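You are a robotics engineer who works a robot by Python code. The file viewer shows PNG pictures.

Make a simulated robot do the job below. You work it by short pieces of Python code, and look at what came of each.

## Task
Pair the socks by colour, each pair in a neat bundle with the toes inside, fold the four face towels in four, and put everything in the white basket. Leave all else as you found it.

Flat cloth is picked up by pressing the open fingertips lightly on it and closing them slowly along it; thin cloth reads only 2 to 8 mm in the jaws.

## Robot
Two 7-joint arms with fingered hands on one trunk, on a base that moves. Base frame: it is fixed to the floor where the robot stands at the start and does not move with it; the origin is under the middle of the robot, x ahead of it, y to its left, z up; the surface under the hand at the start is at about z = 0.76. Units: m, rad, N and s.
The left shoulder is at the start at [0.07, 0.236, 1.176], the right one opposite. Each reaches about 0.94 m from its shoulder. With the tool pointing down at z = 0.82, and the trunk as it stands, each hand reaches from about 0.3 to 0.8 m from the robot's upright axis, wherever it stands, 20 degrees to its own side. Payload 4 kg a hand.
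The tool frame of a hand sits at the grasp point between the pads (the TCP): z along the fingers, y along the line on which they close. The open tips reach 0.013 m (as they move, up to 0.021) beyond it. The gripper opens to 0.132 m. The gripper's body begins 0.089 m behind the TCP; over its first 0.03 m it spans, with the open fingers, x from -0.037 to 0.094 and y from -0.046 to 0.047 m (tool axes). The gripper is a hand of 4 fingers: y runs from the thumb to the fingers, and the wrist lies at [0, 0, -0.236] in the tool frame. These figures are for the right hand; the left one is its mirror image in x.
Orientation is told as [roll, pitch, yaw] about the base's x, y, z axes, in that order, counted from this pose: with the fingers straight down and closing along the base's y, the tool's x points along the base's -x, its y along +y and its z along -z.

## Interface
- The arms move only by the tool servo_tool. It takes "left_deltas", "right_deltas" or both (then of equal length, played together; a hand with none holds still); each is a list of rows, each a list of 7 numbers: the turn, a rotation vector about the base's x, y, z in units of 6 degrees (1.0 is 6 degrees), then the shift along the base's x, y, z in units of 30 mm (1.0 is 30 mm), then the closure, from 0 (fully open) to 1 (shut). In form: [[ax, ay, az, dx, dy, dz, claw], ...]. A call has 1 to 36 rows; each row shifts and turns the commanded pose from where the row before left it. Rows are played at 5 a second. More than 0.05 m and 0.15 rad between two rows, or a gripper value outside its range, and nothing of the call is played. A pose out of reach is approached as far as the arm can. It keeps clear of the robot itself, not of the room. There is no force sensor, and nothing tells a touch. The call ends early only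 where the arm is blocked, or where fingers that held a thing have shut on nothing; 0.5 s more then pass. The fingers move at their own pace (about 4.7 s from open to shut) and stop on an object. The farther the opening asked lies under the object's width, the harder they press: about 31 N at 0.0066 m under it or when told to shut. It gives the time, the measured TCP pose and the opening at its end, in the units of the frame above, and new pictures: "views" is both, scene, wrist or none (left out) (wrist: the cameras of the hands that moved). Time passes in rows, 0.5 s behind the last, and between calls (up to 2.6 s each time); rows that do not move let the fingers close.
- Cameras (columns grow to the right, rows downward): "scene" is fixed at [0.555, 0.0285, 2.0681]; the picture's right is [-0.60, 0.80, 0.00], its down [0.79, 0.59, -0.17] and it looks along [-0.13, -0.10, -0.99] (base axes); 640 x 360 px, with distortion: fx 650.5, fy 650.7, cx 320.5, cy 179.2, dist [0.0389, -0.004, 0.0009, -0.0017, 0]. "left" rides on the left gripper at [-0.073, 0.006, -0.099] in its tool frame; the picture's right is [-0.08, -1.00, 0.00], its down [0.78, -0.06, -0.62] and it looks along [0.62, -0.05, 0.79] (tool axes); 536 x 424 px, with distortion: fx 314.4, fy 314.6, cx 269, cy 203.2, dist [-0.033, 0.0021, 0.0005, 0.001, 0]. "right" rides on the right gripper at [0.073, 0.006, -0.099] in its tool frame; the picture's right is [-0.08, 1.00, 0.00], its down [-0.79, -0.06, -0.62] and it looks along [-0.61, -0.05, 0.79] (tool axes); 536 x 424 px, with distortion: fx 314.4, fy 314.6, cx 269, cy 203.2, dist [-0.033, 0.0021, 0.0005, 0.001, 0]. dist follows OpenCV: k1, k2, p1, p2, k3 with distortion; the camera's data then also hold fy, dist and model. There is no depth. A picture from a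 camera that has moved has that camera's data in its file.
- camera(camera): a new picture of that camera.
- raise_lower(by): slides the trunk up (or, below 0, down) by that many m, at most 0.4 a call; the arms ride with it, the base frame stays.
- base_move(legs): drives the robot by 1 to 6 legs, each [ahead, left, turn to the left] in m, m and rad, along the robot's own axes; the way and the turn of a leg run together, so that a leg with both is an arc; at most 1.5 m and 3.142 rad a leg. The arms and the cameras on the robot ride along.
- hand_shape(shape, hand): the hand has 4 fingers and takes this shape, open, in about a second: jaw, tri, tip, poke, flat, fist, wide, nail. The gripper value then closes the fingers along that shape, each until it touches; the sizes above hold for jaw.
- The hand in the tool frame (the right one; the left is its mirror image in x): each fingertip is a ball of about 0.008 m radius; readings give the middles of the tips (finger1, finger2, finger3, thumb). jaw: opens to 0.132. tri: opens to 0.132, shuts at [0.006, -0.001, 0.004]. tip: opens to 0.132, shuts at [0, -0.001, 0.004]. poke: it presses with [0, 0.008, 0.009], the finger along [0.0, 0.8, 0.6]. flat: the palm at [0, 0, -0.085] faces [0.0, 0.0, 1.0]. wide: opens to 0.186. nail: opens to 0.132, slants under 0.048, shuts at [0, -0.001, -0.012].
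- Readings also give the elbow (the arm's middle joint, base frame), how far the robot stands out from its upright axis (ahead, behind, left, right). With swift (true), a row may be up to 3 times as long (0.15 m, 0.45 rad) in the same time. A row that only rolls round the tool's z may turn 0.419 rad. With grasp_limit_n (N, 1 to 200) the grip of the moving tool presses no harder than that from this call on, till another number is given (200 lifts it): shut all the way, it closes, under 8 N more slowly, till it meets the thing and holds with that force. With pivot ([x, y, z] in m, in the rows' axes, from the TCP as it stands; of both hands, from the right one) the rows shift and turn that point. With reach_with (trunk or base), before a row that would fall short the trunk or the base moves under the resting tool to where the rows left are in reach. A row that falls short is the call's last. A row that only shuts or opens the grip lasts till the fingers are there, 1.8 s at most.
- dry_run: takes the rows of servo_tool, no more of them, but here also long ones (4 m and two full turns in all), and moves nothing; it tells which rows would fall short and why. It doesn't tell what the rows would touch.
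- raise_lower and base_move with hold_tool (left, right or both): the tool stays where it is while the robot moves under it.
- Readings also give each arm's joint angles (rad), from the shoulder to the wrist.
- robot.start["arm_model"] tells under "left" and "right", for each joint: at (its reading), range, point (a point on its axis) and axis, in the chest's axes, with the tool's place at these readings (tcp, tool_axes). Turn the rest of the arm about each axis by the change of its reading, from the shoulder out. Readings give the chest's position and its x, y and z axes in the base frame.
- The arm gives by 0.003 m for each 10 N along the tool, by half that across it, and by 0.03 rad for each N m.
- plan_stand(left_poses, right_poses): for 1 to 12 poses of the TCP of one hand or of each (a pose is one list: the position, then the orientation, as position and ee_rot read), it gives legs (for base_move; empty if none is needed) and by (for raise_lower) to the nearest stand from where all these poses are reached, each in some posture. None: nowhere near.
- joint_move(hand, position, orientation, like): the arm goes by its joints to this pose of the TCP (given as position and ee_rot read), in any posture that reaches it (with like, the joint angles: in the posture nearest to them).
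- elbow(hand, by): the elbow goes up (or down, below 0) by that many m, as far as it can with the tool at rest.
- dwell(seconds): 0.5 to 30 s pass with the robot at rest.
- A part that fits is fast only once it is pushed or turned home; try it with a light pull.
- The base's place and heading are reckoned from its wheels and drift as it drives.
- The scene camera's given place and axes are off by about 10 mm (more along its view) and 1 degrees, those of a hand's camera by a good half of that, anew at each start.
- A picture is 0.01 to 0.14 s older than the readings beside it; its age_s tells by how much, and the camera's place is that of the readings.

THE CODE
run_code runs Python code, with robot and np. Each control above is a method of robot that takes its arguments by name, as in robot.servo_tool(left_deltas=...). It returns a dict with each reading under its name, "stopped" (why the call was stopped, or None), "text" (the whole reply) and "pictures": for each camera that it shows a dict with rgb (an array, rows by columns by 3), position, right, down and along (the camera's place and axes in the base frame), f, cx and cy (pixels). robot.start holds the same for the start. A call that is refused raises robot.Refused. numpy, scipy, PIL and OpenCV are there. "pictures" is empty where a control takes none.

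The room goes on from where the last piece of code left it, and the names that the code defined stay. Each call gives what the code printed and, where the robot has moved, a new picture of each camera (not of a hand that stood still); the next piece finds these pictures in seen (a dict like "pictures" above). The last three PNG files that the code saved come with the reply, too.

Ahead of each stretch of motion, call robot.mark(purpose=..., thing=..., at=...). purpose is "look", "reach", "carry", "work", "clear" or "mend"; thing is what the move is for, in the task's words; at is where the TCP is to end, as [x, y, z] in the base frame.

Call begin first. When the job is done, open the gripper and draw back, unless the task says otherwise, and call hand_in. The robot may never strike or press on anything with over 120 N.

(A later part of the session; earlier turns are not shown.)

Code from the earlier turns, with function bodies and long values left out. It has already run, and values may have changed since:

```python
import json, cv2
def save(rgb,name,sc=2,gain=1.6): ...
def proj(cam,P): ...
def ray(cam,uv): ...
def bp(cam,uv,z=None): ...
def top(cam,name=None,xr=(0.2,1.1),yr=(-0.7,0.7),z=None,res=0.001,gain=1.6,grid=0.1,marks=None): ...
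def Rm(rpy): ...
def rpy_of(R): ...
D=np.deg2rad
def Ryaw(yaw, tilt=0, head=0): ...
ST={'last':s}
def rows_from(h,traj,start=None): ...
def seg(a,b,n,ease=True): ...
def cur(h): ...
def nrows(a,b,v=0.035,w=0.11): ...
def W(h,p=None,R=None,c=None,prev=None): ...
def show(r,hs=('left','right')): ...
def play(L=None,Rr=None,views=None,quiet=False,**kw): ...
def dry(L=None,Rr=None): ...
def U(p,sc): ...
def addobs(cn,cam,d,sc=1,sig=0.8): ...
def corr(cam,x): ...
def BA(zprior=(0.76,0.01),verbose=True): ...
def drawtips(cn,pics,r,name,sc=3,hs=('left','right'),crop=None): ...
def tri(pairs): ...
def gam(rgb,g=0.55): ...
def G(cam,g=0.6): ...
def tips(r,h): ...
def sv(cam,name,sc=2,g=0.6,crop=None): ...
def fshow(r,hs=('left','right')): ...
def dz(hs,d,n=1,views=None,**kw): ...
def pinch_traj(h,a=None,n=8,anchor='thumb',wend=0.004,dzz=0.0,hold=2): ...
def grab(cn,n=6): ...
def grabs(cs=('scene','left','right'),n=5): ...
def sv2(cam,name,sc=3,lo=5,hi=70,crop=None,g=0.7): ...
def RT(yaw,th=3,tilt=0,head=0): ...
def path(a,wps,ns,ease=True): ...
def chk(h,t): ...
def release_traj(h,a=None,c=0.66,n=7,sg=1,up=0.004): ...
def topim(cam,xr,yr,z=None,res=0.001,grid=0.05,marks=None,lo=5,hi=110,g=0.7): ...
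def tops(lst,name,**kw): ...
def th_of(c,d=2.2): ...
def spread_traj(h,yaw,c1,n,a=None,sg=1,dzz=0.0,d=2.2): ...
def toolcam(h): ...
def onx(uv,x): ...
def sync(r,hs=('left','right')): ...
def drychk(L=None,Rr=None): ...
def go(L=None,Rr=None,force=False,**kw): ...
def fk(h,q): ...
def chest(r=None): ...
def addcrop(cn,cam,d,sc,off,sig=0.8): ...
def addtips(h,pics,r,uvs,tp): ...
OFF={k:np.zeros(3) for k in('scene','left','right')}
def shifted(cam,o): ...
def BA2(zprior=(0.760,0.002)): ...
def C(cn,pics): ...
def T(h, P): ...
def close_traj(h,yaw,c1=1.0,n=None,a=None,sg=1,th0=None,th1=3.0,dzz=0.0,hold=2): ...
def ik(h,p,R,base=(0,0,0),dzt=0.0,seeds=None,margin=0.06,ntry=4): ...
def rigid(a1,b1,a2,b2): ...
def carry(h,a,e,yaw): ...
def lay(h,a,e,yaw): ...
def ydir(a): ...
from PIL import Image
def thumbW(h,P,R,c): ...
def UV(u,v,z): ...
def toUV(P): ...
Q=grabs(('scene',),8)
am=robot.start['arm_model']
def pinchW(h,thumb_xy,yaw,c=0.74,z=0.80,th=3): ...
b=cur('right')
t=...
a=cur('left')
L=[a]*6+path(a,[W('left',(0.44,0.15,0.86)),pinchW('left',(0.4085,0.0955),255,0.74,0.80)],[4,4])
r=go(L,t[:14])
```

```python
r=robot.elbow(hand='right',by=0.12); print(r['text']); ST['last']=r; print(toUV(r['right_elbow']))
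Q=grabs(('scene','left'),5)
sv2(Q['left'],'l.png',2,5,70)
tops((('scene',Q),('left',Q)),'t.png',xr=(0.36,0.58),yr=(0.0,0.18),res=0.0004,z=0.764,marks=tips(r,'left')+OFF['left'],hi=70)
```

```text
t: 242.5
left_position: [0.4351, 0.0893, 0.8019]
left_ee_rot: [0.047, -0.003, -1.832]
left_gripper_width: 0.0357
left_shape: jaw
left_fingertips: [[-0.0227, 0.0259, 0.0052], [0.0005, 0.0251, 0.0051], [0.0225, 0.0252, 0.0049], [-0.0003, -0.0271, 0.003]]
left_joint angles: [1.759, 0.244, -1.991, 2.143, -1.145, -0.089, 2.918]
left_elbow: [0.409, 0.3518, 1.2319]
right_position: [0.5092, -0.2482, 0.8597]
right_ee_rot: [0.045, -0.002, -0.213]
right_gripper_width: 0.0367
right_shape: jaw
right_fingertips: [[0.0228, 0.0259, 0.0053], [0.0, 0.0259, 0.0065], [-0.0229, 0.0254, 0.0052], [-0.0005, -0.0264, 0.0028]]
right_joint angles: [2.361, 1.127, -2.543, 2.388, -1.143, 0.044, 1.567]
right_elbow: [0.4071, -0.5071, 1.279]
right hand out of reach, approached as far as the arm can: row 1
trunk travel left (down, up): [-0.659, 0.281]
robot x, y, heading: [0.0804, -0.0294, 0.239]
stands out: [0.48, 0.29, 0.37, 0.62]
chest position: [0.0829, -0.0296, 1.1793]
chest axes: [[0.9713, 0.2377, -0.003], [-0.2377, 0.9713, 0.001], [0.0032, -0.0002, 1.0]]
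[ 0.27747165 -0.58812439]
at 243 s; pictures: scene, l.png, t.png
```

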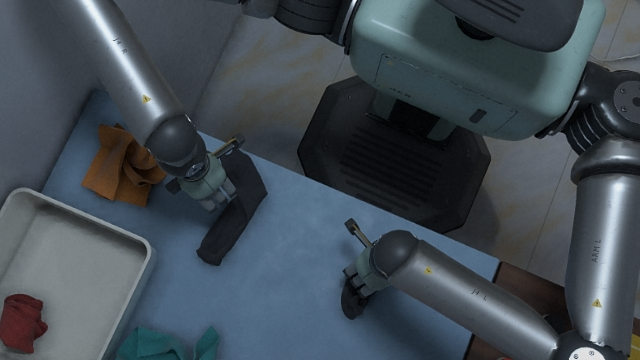

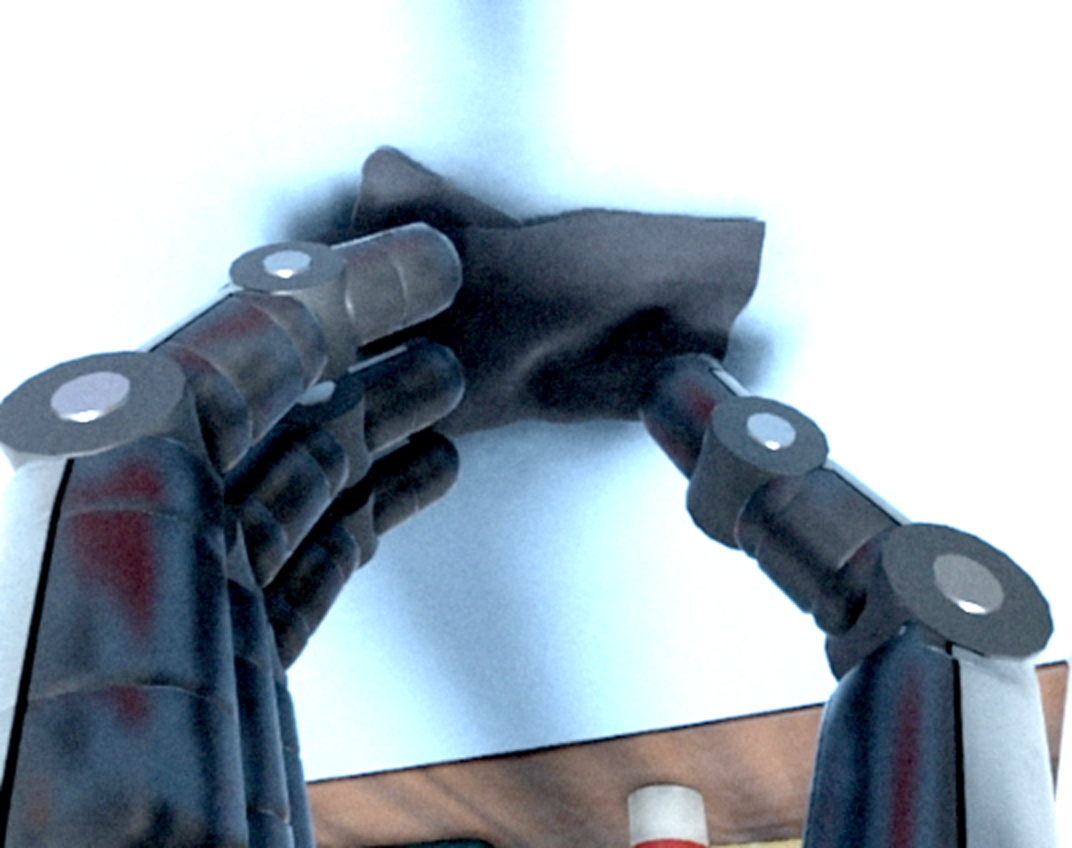

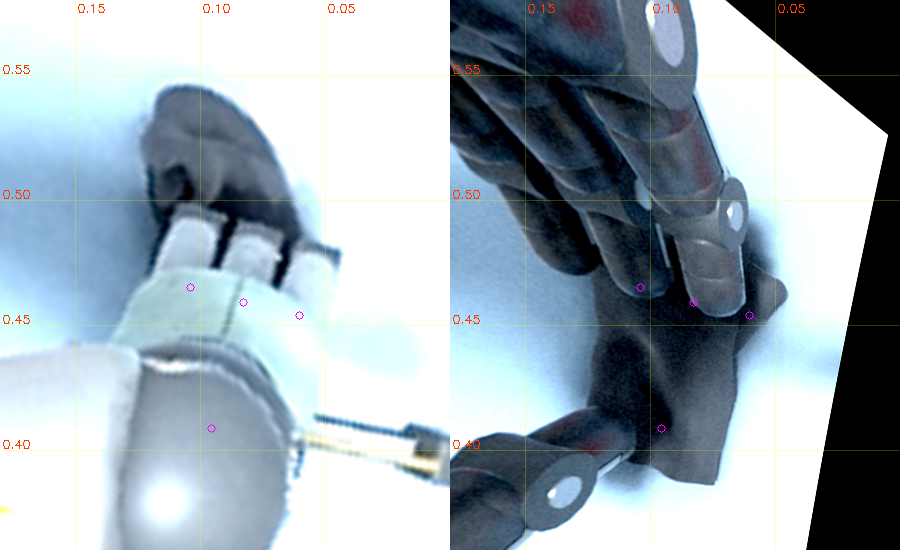

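```python
cs=C('scene',Q)
for z in (0.15,0.3):
    print(z,[np.round(toUV(bp(cs,[np.array(uv)/2],z)[0]),3).tolist() for uv in ((715,152),(655,172),(595,305),(612,355),(955,250),(983,312),(920,450),(890,468))])
print('side table front',[np.round(toUV(bp(cs,[uv],0.76)[0]),3).tolist() for uv in ((500,262),(560,287),(637,318))])
print('chair',[np.round(toUV(bp(cs,[uv],0.02)[0]),3).tolist() for uv in ((606,253),(627,240))])
sv2(Q['scene'],'s.png',4,5,130,crop=(380,100,640,360))
sv2(robot.start['pictures']['scene'],'s0.png',2,5,130)
```

```text
0.15 [[-0.118, -0.249], [-0.051, -0.32], [0.177, -0.319], [0.236, -0.264], [-0.124, 0.147], [-0.051, 0.221], [0.182, 0.211], [0.225, 0.18]]
0.3 [[-0.067, -0.237], [-0.005, -0.303], [0.205, -0.302], [0.26, -0.251], [-0.071, 0.128], [-0.004, 0.196], [0.21, 0.187], [0.25, 0.158]]
side table front [[0.333, 0.212], [0.331, 0.338], [0.326, 0.495]]
chair [[0.054, 0.681], [-0.011, 0.727]]
at 243 s; pictures: s.png, s0.png
```

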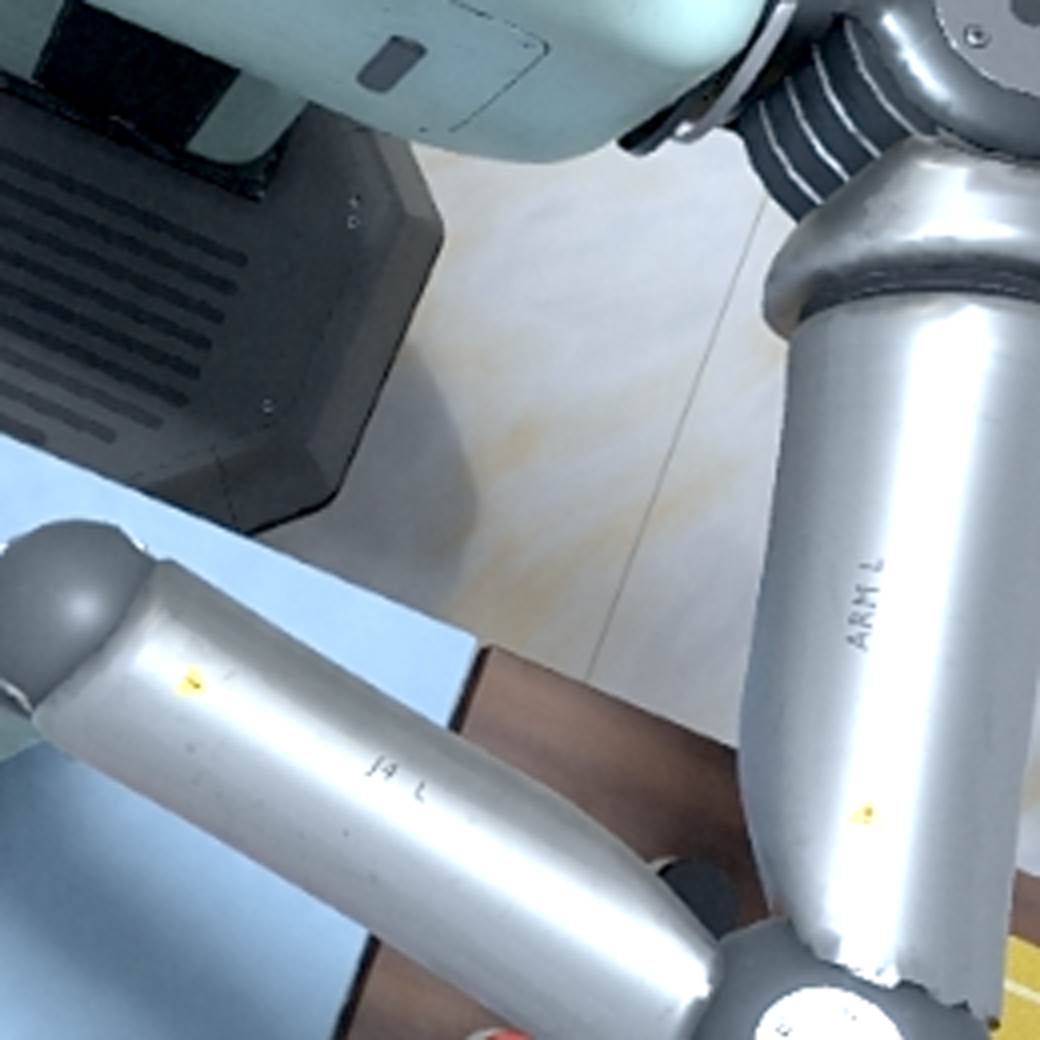

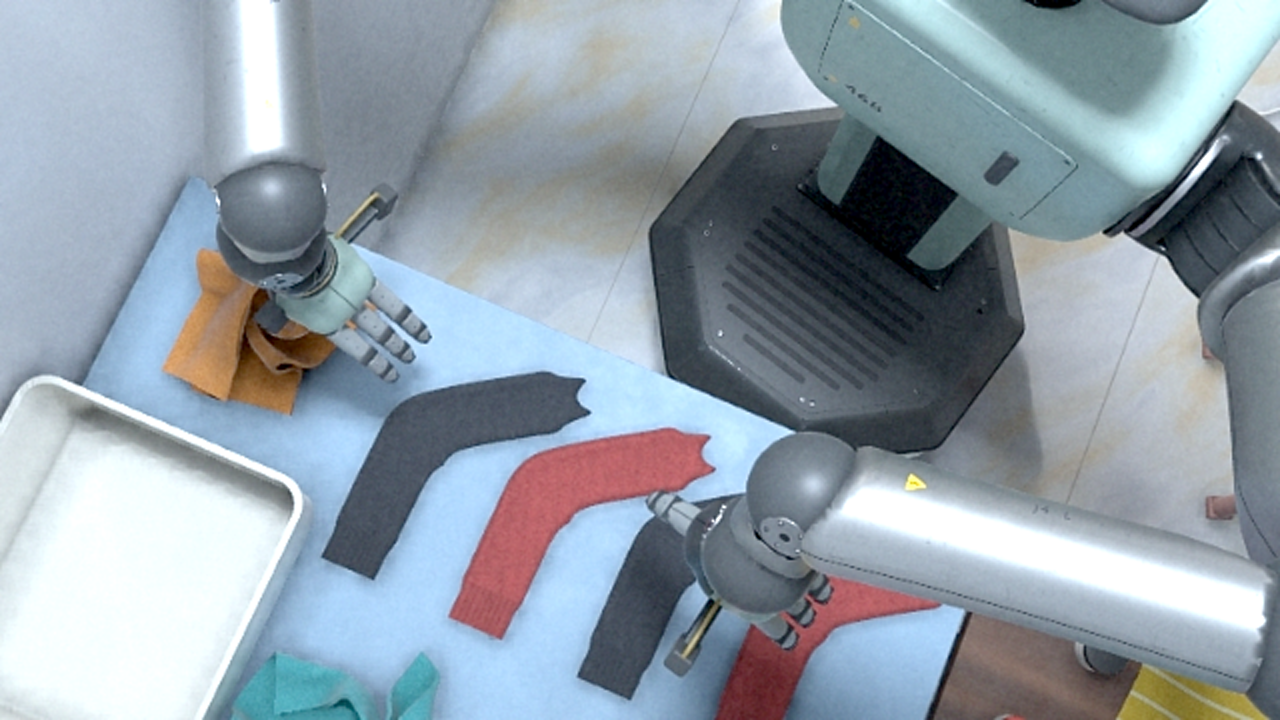

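```python
robot.mark(purpose='reach',thing='cuff of the left black sock',at=[0.424,0.092,0.771])
a=cur('left')
w=pinchW('left',(0.402,0.097),256,0.80,0.771,3.5)
L=seg(a,w,4); L+=[L[-1]]
L+=close_traj('left',256,a=L[-1],n=6,sg=-0.9,th1=5,dzz=-0.0005)
r=go(L,None,grasp_limit_n=12)
robot.mark(purpose='carry',thing='left black sock',at=[0.47,0.12,1.07])
a=cur('left')
L=path(a,[W('left',a[0]+np.array([0.015,0,0.05]),RT(254,4),1.0),W('left',(0.49,0.10,0.91),RT(250,2),1.0)],[4,5])
r=go(L,None); print(r['left_joint angles'])
Q=grabs(('scene','left'),3)
sv2(Q['left'],'l.png',2,5,70); sv2(Q['scene'],'s.png',4,5,110,crop=(260,200,470,360))
```

```text
left pos [0.4338, 0.0896, 0.7753] err [-0.001   0.0014  0.0048] rot [   5.    -0.2 -103.9] w 0.0092 elb [0.4111, 0.3521, 1.209]
t 245.6 stopped None chest [0.0827, -0.0301, 1.1795]
left tips(tool mm) [[7.0, 3.5], [12.2, 3.4], [7.1, 3.3], [-5.9, -0.7]] tipz [0.7645 0.765  0.7646 0.7675]
left pos [0.4891, 0.1006, 0.9122] err [-0.0009  0.0006  0.0022] rot [ 1.8e+00  1.0e-01 -1.1e+02] w 0.0 elb [0.3819, 0.3629, 1.304]
t 247.9 stopped None chest [0.0833, -0.03, 1.1789]
left tips(tool mm) [[2.9, 3.6], [12.8, 6.2], [2.0, 4.0], [-4.4, 1.9]] tipz [0.9006 0.8984 0.9003 0.9022]
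[1.97, 0.298, -1.866, 2.039, -1.232, 0.232, 2.712]
at 248 s; pictures: scene, left, l.png, s.png
```

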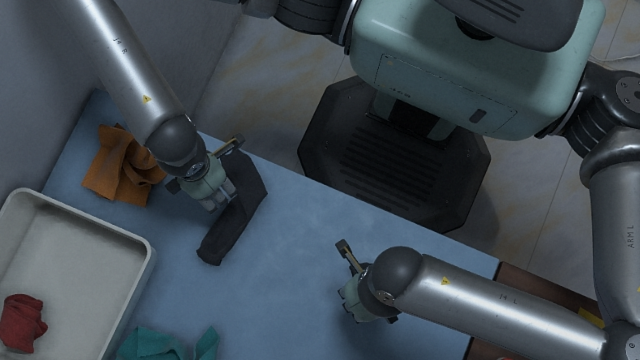

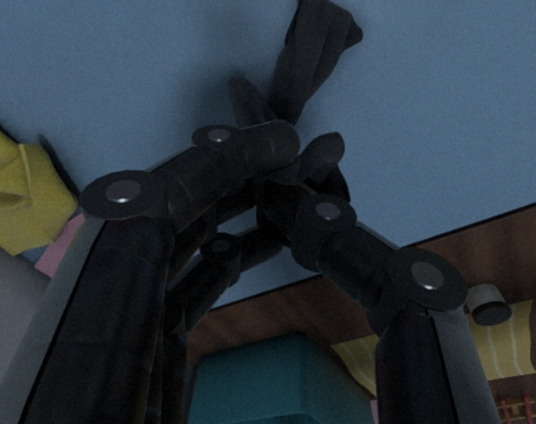

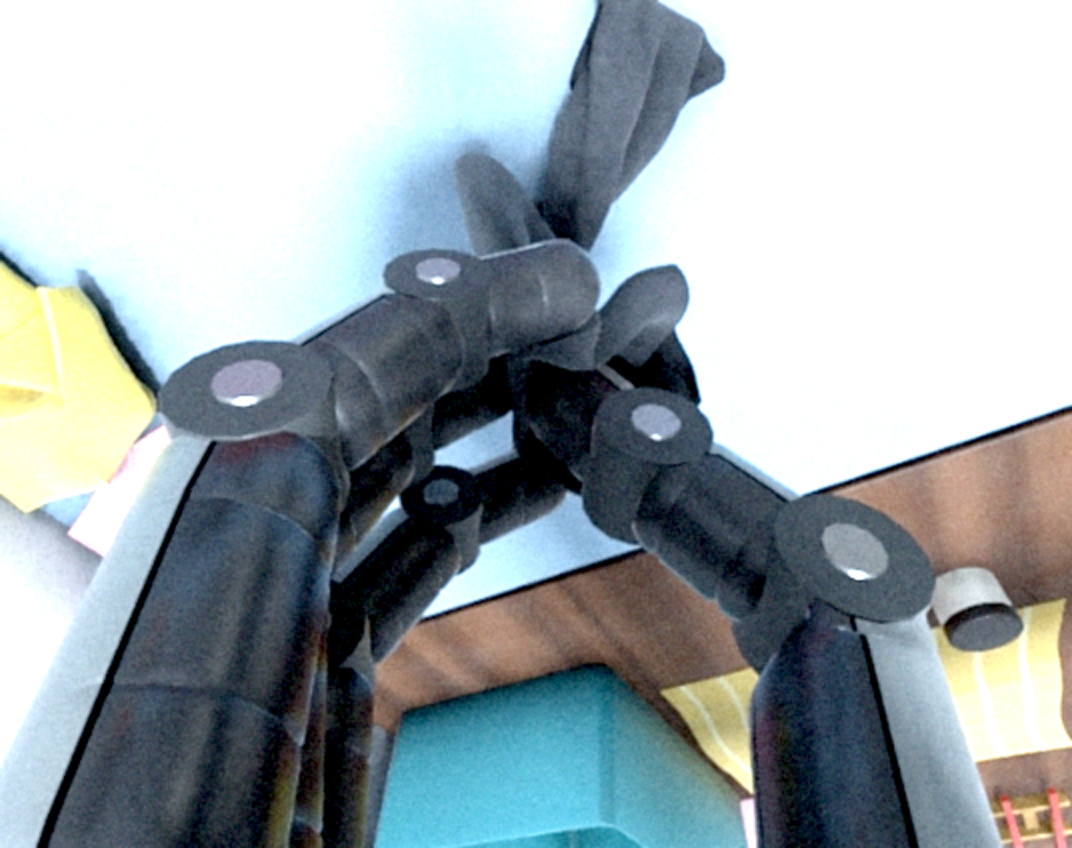

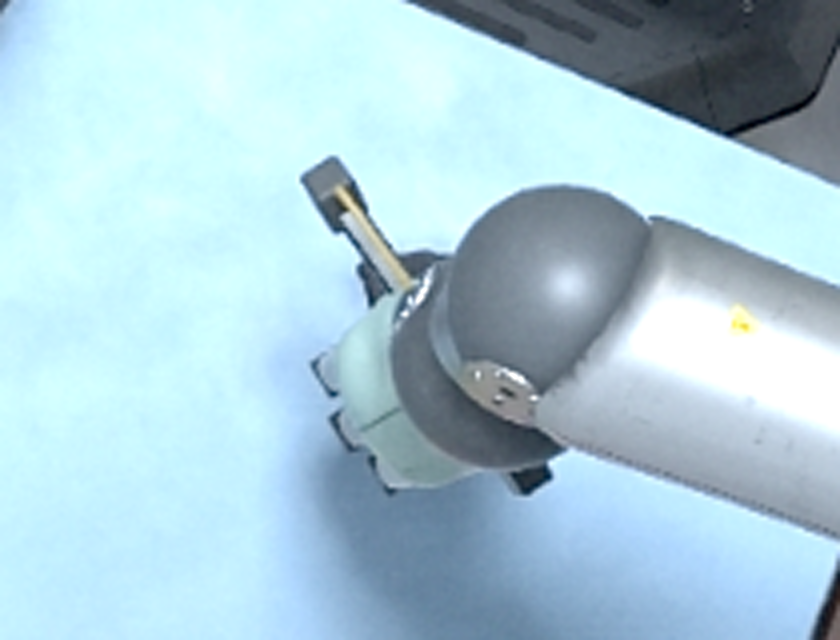

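```python
a=cur('left')
L=path(a,[W('left',(0.49,0.10,1.01),RT(248,0,10,248),1.0),W('left',(0.45,0.16,1.075),RT(245,0,20,245),1.0)],[5,7])
r=go(L,None); print(r['left_joint angles'])
Q=grabs(('scene','left'),3)
sv2(Q['left'],'l.png',2,5,90); sv2(Q['scene'],'s.png',4,5,110,crop=(280,200,490,360))
```

```text
left pos [0.4496, 0.1609, 1.0772] err [-0.0004  0.0009  0.0022] rot [   0.   -20.1 -115. ] w 0.0 elb [0.262, 0.4588, 1.362]
t 251.3 stopped None chest [0.083, -0.0297, 1.1788]
left tips(tool mm) [[1.4, 2.8], [12.8, 6.2], [1.0, 2.2], [-4.4, 1.9]] tipz [1.0742 1.0632 1.0593 1.0674]
[2.286, 0.682, -1.85, 2.03, -1.203, 0.838, 2.379]
at 254 s; pictures: scene, left, l.png, s.png
```

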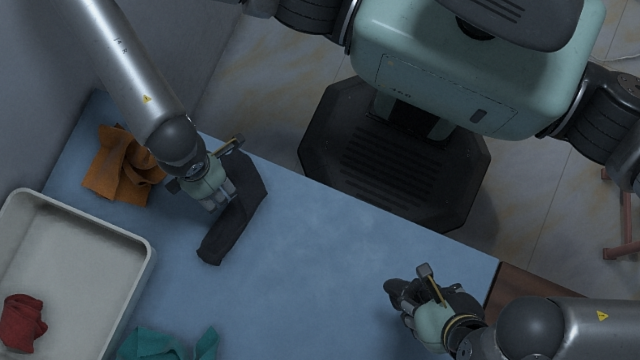

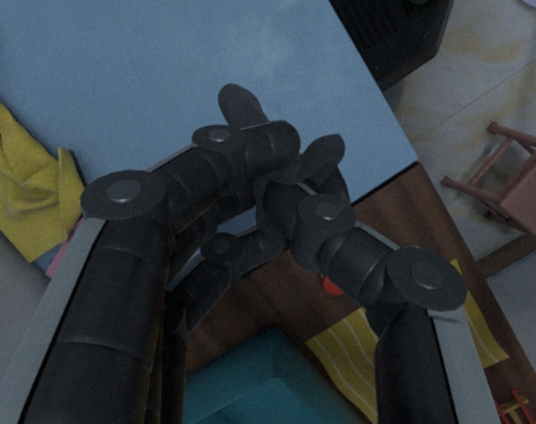

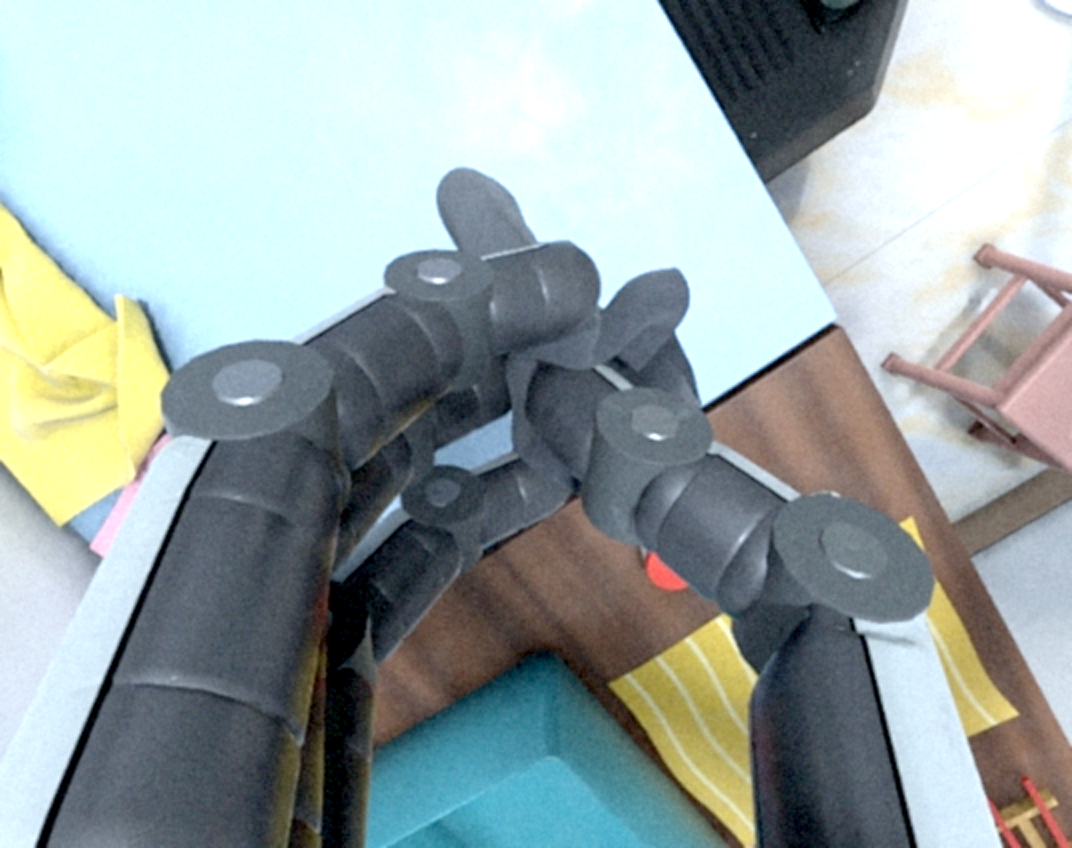

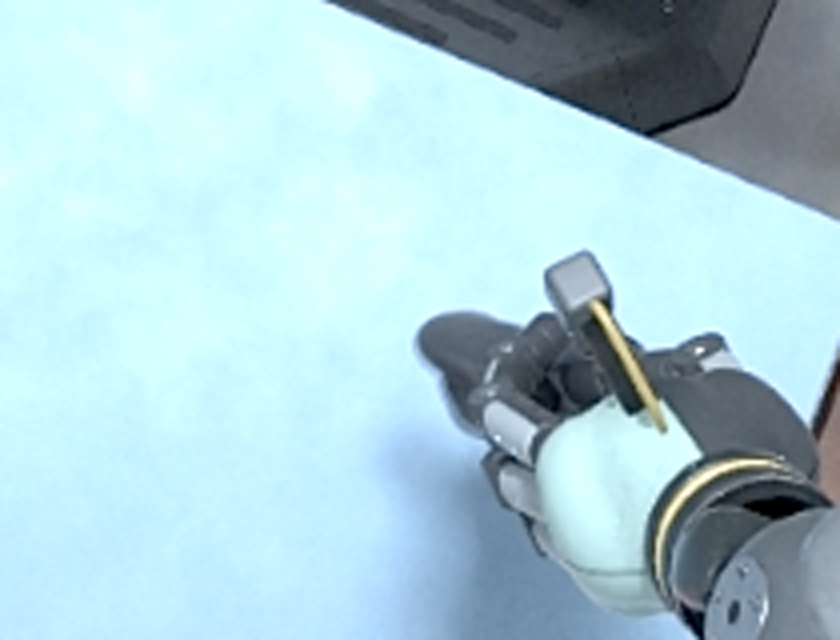

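```python
robot.mark(purpose='look',thing='hanging black sock',at=[0.56,-0.08,0.88])
b=cur('right')
t=seg(b,W('right',(0.56,-0.07,0.875),RT(105,0,18,110),0.3),19)
r=go(None,t); print(r['stands out'])
Q=grabs(('scene','left','right'),3)
sv2(Q['right'],'r.png',2,5,110)
```

```text
right pos [0.5589, -0.0675, 0.8782] err [-0.0011  0.0025  0.0032] rot [  1.7 -18.1 104.7] w 0.0877 elb [0.492, -0.4142, 1.2709]
t 257.8 stopped None chest [0.0835, -0.0285, 1.1788]
right tips(tool mm) [[54.2, 5.0], [52.8, 4.9], [52.8, 4.3], [-54.9, 2.9]] tipz [0.8599 0.8671 0.8746 0.8659]
[0.54, 0.29, 0.51, 0.55]
at 258 s; pictures: scene, right, r.png
```

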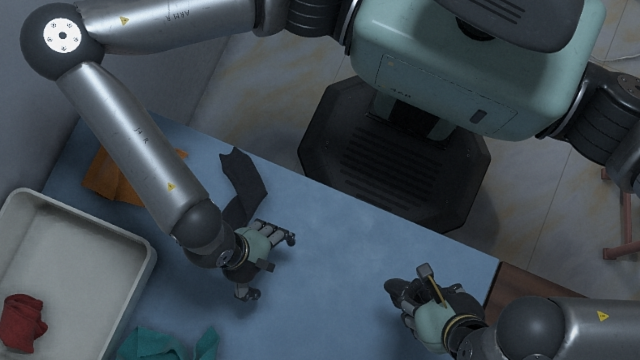

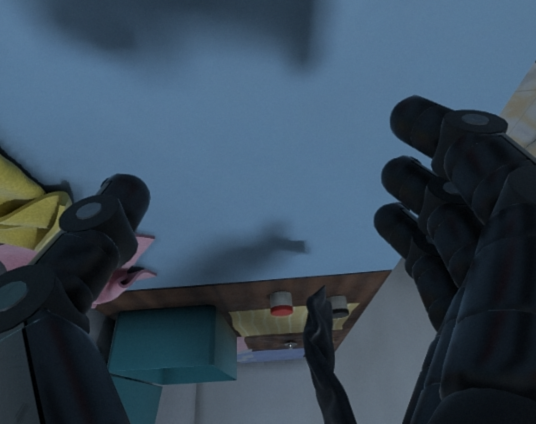

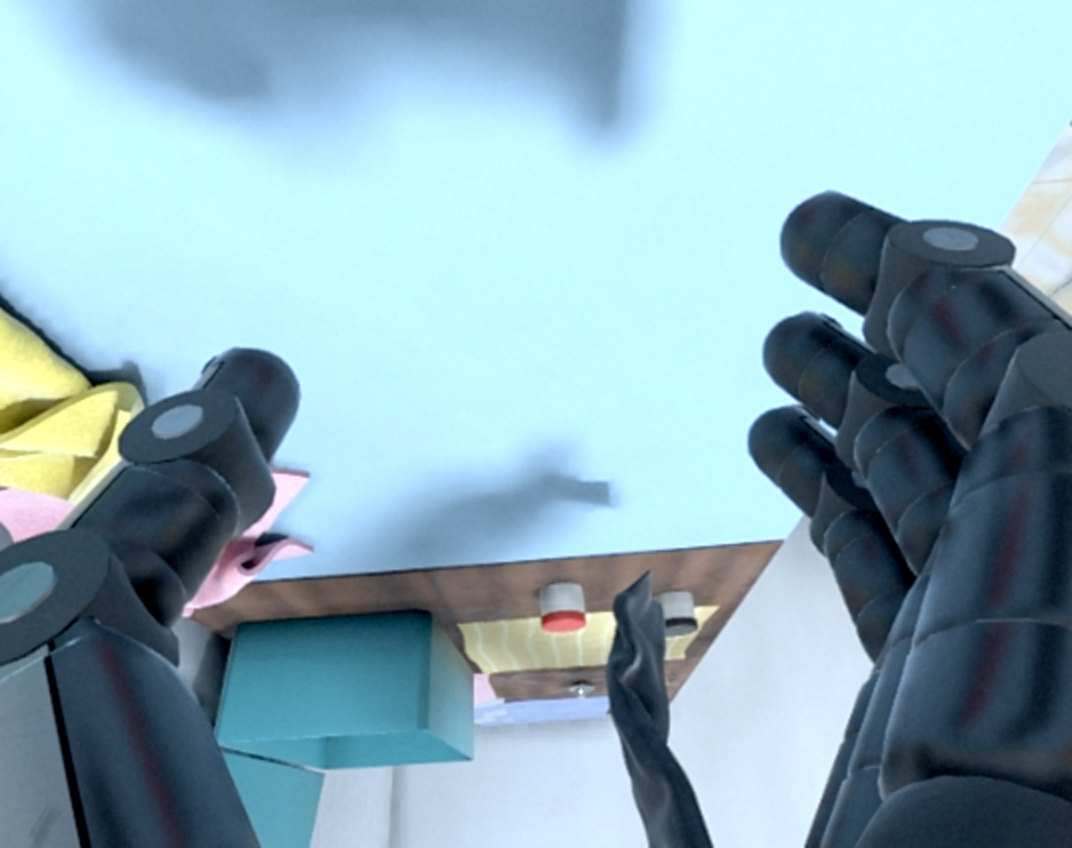

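```python
Q=grabs(('scene','left','right'),10)
im=Q['right']['rgb'][230:424,260:400][::-1,::-1].astype(np.float32)
im=(255*np.clip((im-8)/(60-8),0,1)**0.8).astype(np.uint8)
Image.fromarray(cv2.resize(im,None,fx=5,fy=5,interpolation=cv2.INTER_CUBIC)).save('r.png')
cam=C('right',Q); print(cam['position'])
for uv in ((649,571),(615,600),(665,605),(608,700),(668,730)):
    P=bp(cam,[np.array(uv)/2],0.76)[0]; d=P-np.array(cam['position'])
    print(uv,[np.round(np.array(cam['position'])+d*(y-cam['position'][1])/d[1],3).tolist() for y in (0.14,0.18,0.22)])
print('shadow',bp(cam,[(305,246)],0.7605))
```

```text
[ 0.57875041 -0.16762     0.95033335]
(649, 571) [[0.448, 0.14, 0.836], [0.431, 0.18, 0.821], [0.414, 0.22, 0.806]]
(615, 600) [[0.469, 0.14, 0.851], [0.455, 0.18, 0.838], [0.441, 0.22, 0.826]]
(665, 605) [[0.442, 0.14, 0.854], [0.424, 0.18, 0.842], [0.406, 0.22, 0.829]]
(608, 700) [[0.479, 0.14, 0.899], [0.466, 0.18, 0.892], [0.453, 0.22, 0.886]]
(668, 730) [[0.452, 0.14, 0.913], [0.435, 0.18, 0.908], [0.419, 0.22, 0.903]]
shadow [[0.44287301 0.19427266 0.7605    ]]
at 258 s; pictures: r.png
```

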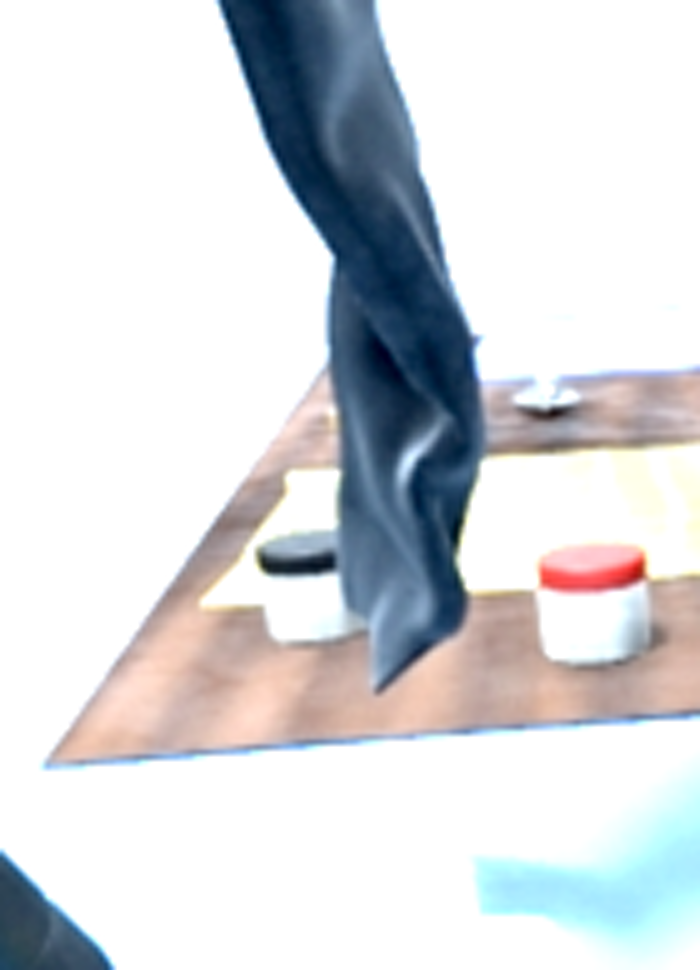

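```python
robot.mark(purpose='carry',thing='left black sock',at=[0.635,0.04,0.785])
a=cur('left')
L=seg(a,W('left',(0.430,0.185,1.045),RT(178,0,20,178),1.0),12)
r=go(L+[L[-1]]*2,None); print(r['left_joint angles'])
Q=grabs(('scene','left','right'),8)
def upr(cam,name,crop=(230,200,430,424),sc=4,lo=8,hi=70):
    im=cam['rgb'][crop[1]:crop[3],crop[0]:crop[2]][::-1,::-1].astype(np.float32)
    im=(255*np.clip((im-lo)/(hi-lo),0,1)**0.8).astype(np.uint8)
    Image.fromarray(cv2.resize(im,None,fx=sc,fy=sc,interpolation=cv2.INTER_CUBIC)).save(name)
upr(Q['right'],'r.png'); sv2(Q['scene'],'s.png',4,5,110,crop=(300,200,510,360))
```

```text
left pos [0.4298, 0.1869, 1.0475] err [-0.0002  0.0019  0.0025] rot [  0.  -20.3 178.3] w 0.0 elb [0.291, 0.357, 1.4289]
t 260.9 stopped None chest [0.0836, -0.0291, 1.1798]
left tips(tool mm) [[1.4, 2.8], [12.8, 6.2], [1.0, 2.2], [-4.4, 1.9]] tipz [1.0446 1.0335 1.0295 1.0377]
[2.456, 0.335, -2.182, 1.953, -1.192, 0.997, 1.143]
at 262 s; pictures: scene, left, r.png, s.png
```

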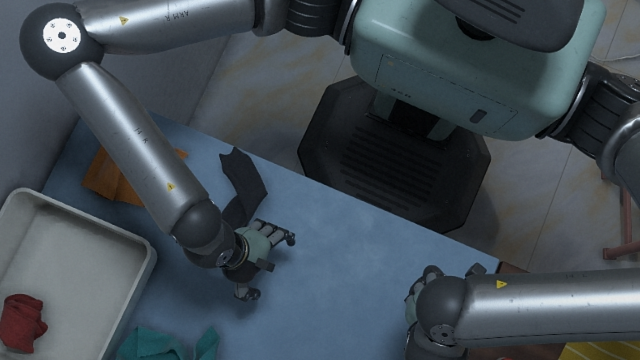

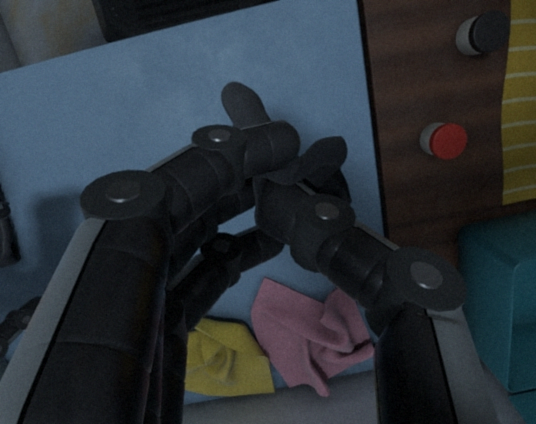

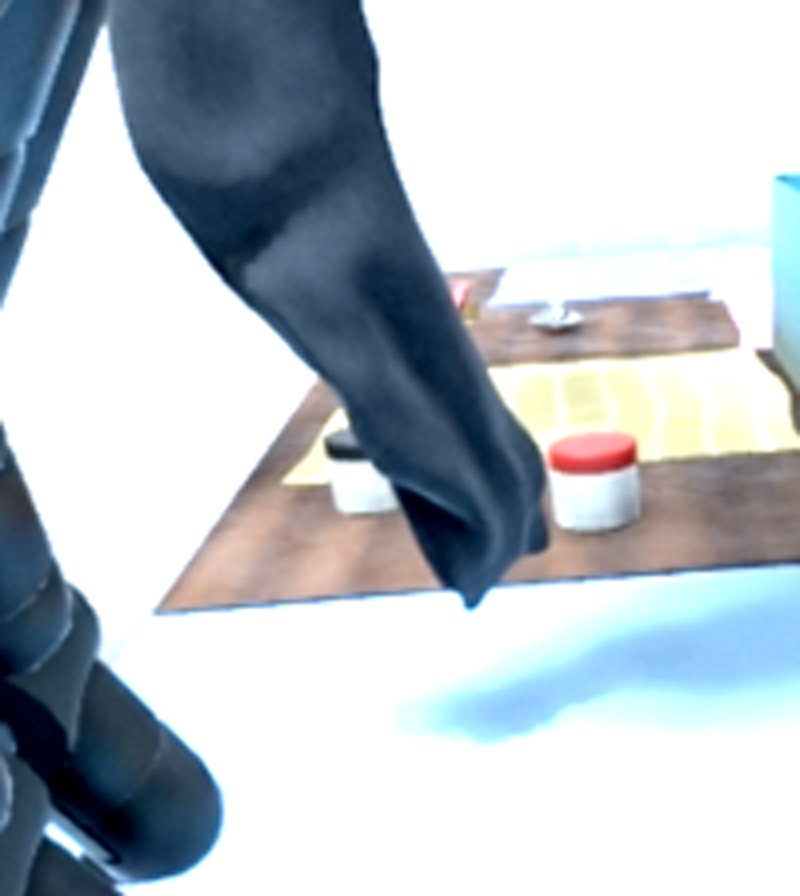

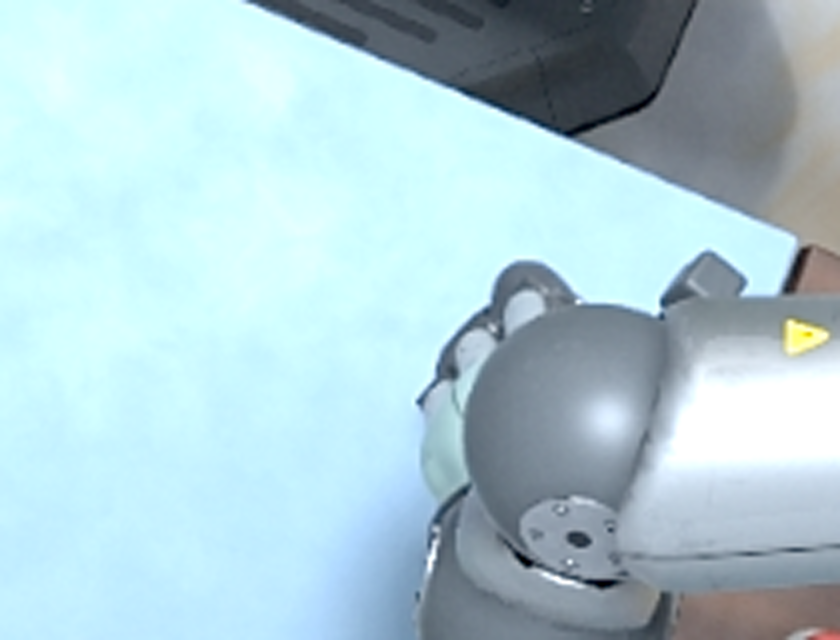

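```python
a=cur('left'); d=np.array([np.cos(D(-38)),np.sin(D(-38)),0])
p0=a[0].copy()
def lp(s,dz): return p0+d*s+np.array([0,0,-dz])
L=path(a,[W('left',lp(0.022,0.030),RT(183,0,20,183),1.0),W('left',lp(0.075,0.07),RT(200,0,18,200),1.0),W('left',lp(0.150,0.145),RT(228,0,12,228),1.0)],[3,5,7])
r=go(L,None); print(r['left_joint angles'])
Q=grabs(('scene','left','right'),5)
upr(Q['right'],'r.png',crop=(130,130,430,424),sc=3); sv2(Q['scene'],'s.png',4,5,110,crop=(280,200,490,360)); sv2(Q['left'],'l.png',2,5,80)
```

```text
left pos [0.548, 0.0937, 0.9018] err [-0.0002  0.001   0.0018] rot [   0.2  -12.1 -132.1] w 0.0 elb [0.3921, 0.3429, 1.3041]
t 265.1 stopped None chest [0.0841, -0.029, 1.1794]
left tips(tool mm) [[1.4, 2.8], [12.0, 7.1], [1.0, 2.2], [-4.4, 1.9]] tipz [0.8957 0.8868 0.8869 0.8919]
[1.979, 0.23, -2.04, 1.691, -1.042, 0.534, 2.084]
at 265 s; pictures: scene, left, r.png, s.png, l.png
```

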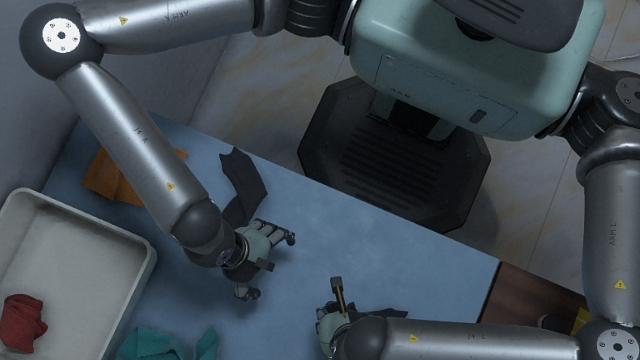

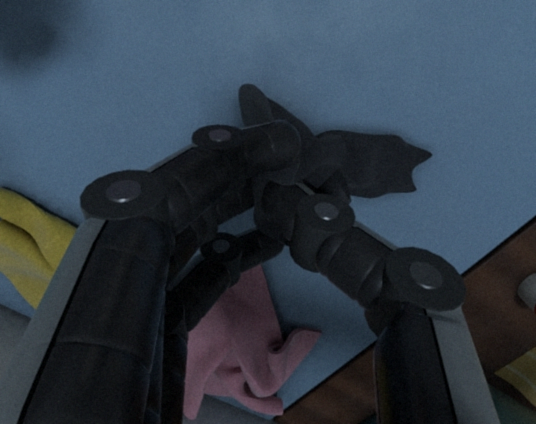

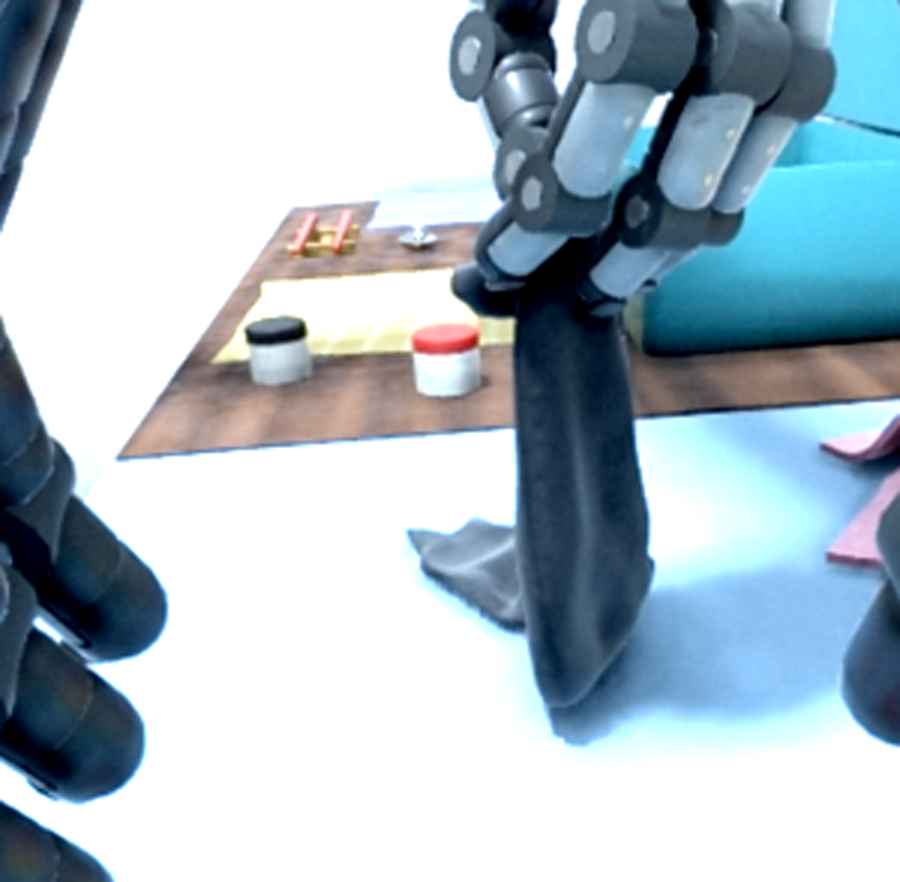

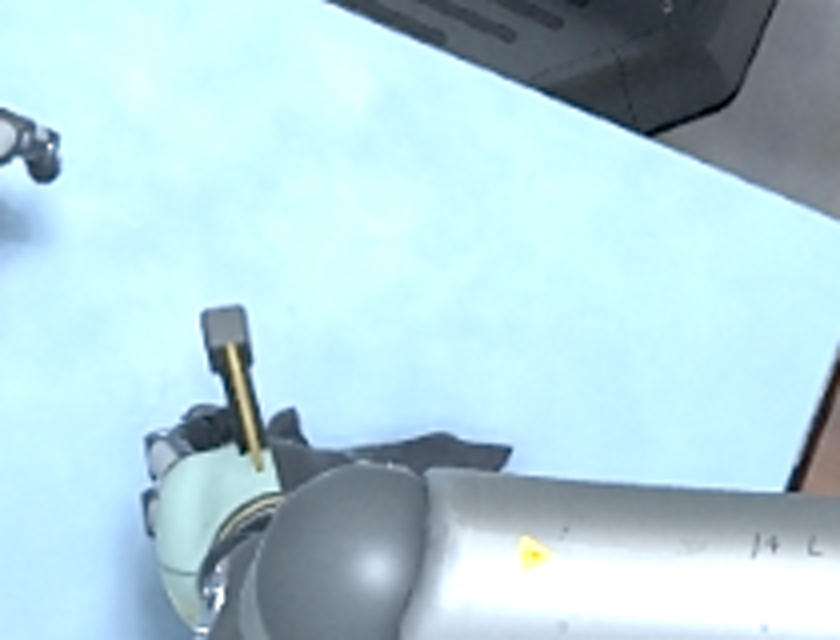

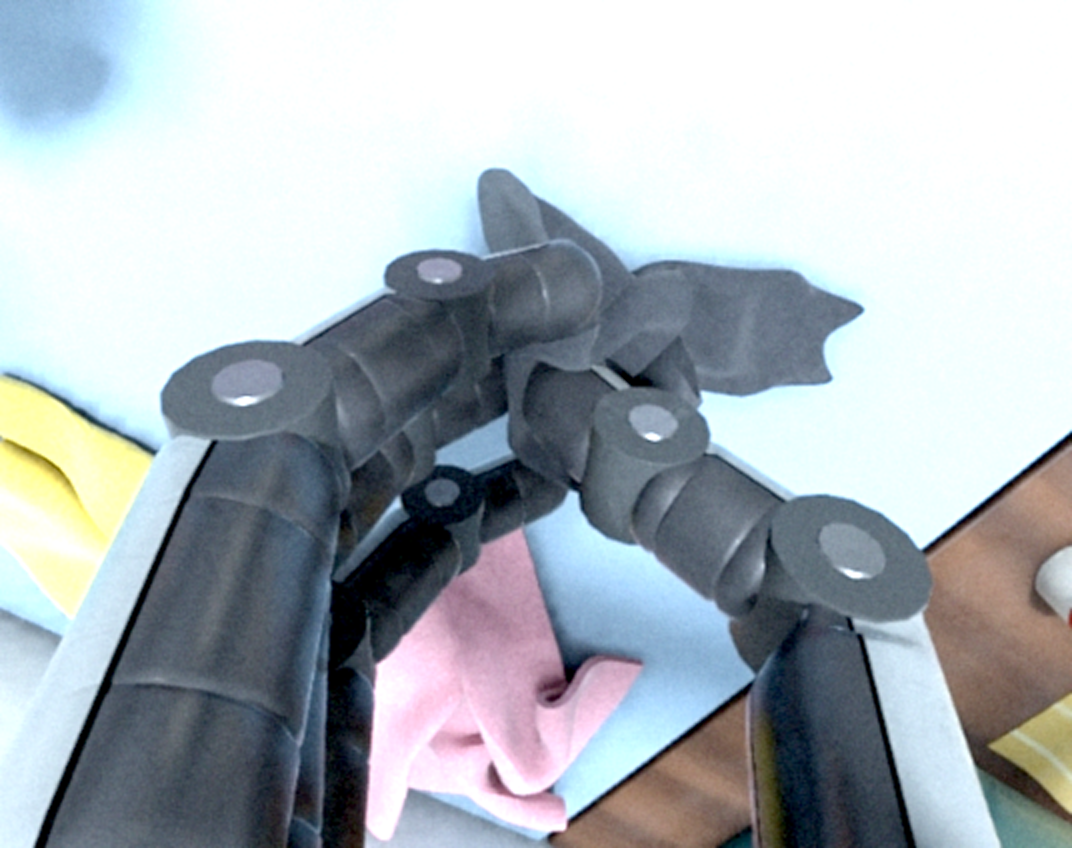

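```python
tops((('scene',Q),('left',Q),('right',Q)),'t.png',xr=(0.40,0.80),yr=(-0.05,0.28),res=0.0007,z=0.763,hi=90)
```

```text
at 265 s; pictures: t.png
```

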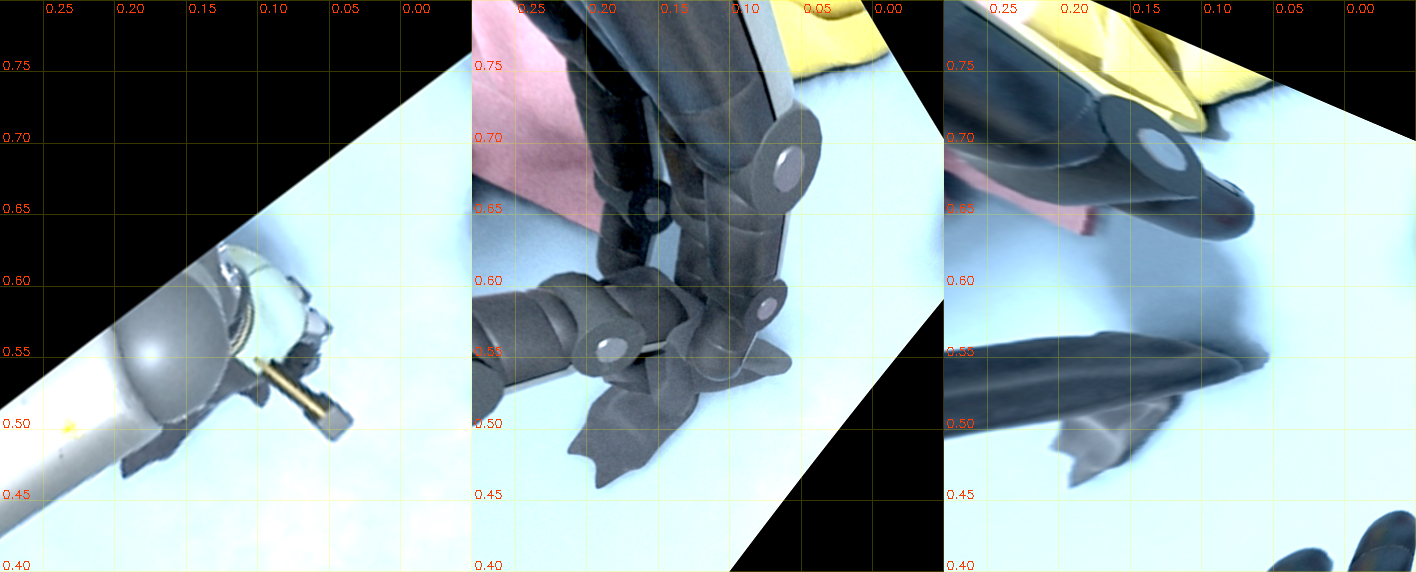

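```python
a=cur('left'); d=np.array([np.cos(D(-27)),np.sin(D(-27)),0])
b=cur('right')
Rr=path(b,[W('right',(0.57,-0.17,0.88),RT(60,0,8,110),0.5),W('right',(0.55,-0.20,0.87),RT(-10,3),0.76)],[6,10])
pe=np.array([0.630,-0.002,0.792])
L=[a]*4+path(a,[W('left',(0.585,0.04,0.845),RT(238,0,5,238),1.0),W('left',pe,RT(243,3),1.0)],[6,6])
r=go(L,Rr); print(r['stands out'])
robot.mark(purpose='clear',thing='left black sock',at=[0.68,-0.03,0.85])
L=[]
for i in range(1,10):
    c=1-0.3*min(1,i/6); s=0.05*(i/9)**1.3
    L.append((pe+d*(0.066*(1-c)+s)+np.array([0,0,-0.010*min(1,i/5)]),RT(243,3+9*min(1,i/6)),c))
e=L[-1]
L+=seg(e,W('left',e[0]+np.array([-0.005,0.005,0.07]),RT(240,6),0.7),4)
r=go(L,None)
Q=grabs(('scene','left'),5)
sv2(Q['left'],'l.png',2,5,80)
tops((('scene',Q),('left',Q)),'t.png',xr=(0.40,0.76),yr=(-0.12,0.25),res=0.0006,z=0.763,hi=90)
```

```text
left pos [0.6294, -0.0004, 0.7936] err [-0.0006  0.0016  0.0016] rot [   3.2   -0.3 -116.8] w 0.0 elb [0.4369, 0.209, 1.2239]
right pos [0.5503, -0.1982, 0.8729] err [0.0003 0.0018 0.0029] rot [ 3.1 -0.2 -9.9] w 0.035 elb [0.452, -0.473, 1.2601]
t 268.9 stopped None chest [0.0842, -0.0299, 1.1794]
left tips(tool mm) [[1.4, 2.8], [12.0, 7.1], [1.0, 2.2], [-4.4, 1.9]] tipz [0.783  0.7792 0.7833 0.7835]
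right tips(tool mm) [[22.9, 4.8], [25.1, 5.9], [26.1, 4.7], [-25.0, 2.9]] tipz [0.8613 0.8604 0.8617 0.8607]
[0.6, 0.29, 0.3, 0.6]
left pos [0.6866, -0.0275, 0.8539] err [-0.0006  0.0012  0.0019] rot [ 5.800e+00 -1.000e-01 -1.198e+02] w 0.0394 elb [0.4321, 0.1659, 1.2351]
t 272.7 stopped None chest [0.0841, -0.0305, 1.1797]
left tips(tool mm) [[27.6, 5.5], [27.9, 5.1], [28.2, 4.8], [-29.4, 3.7]] tipz [0.8433 0.8436 0.8439 0.8393]
at 273 s; pictures: scene, right, left, l.png, t.png
```

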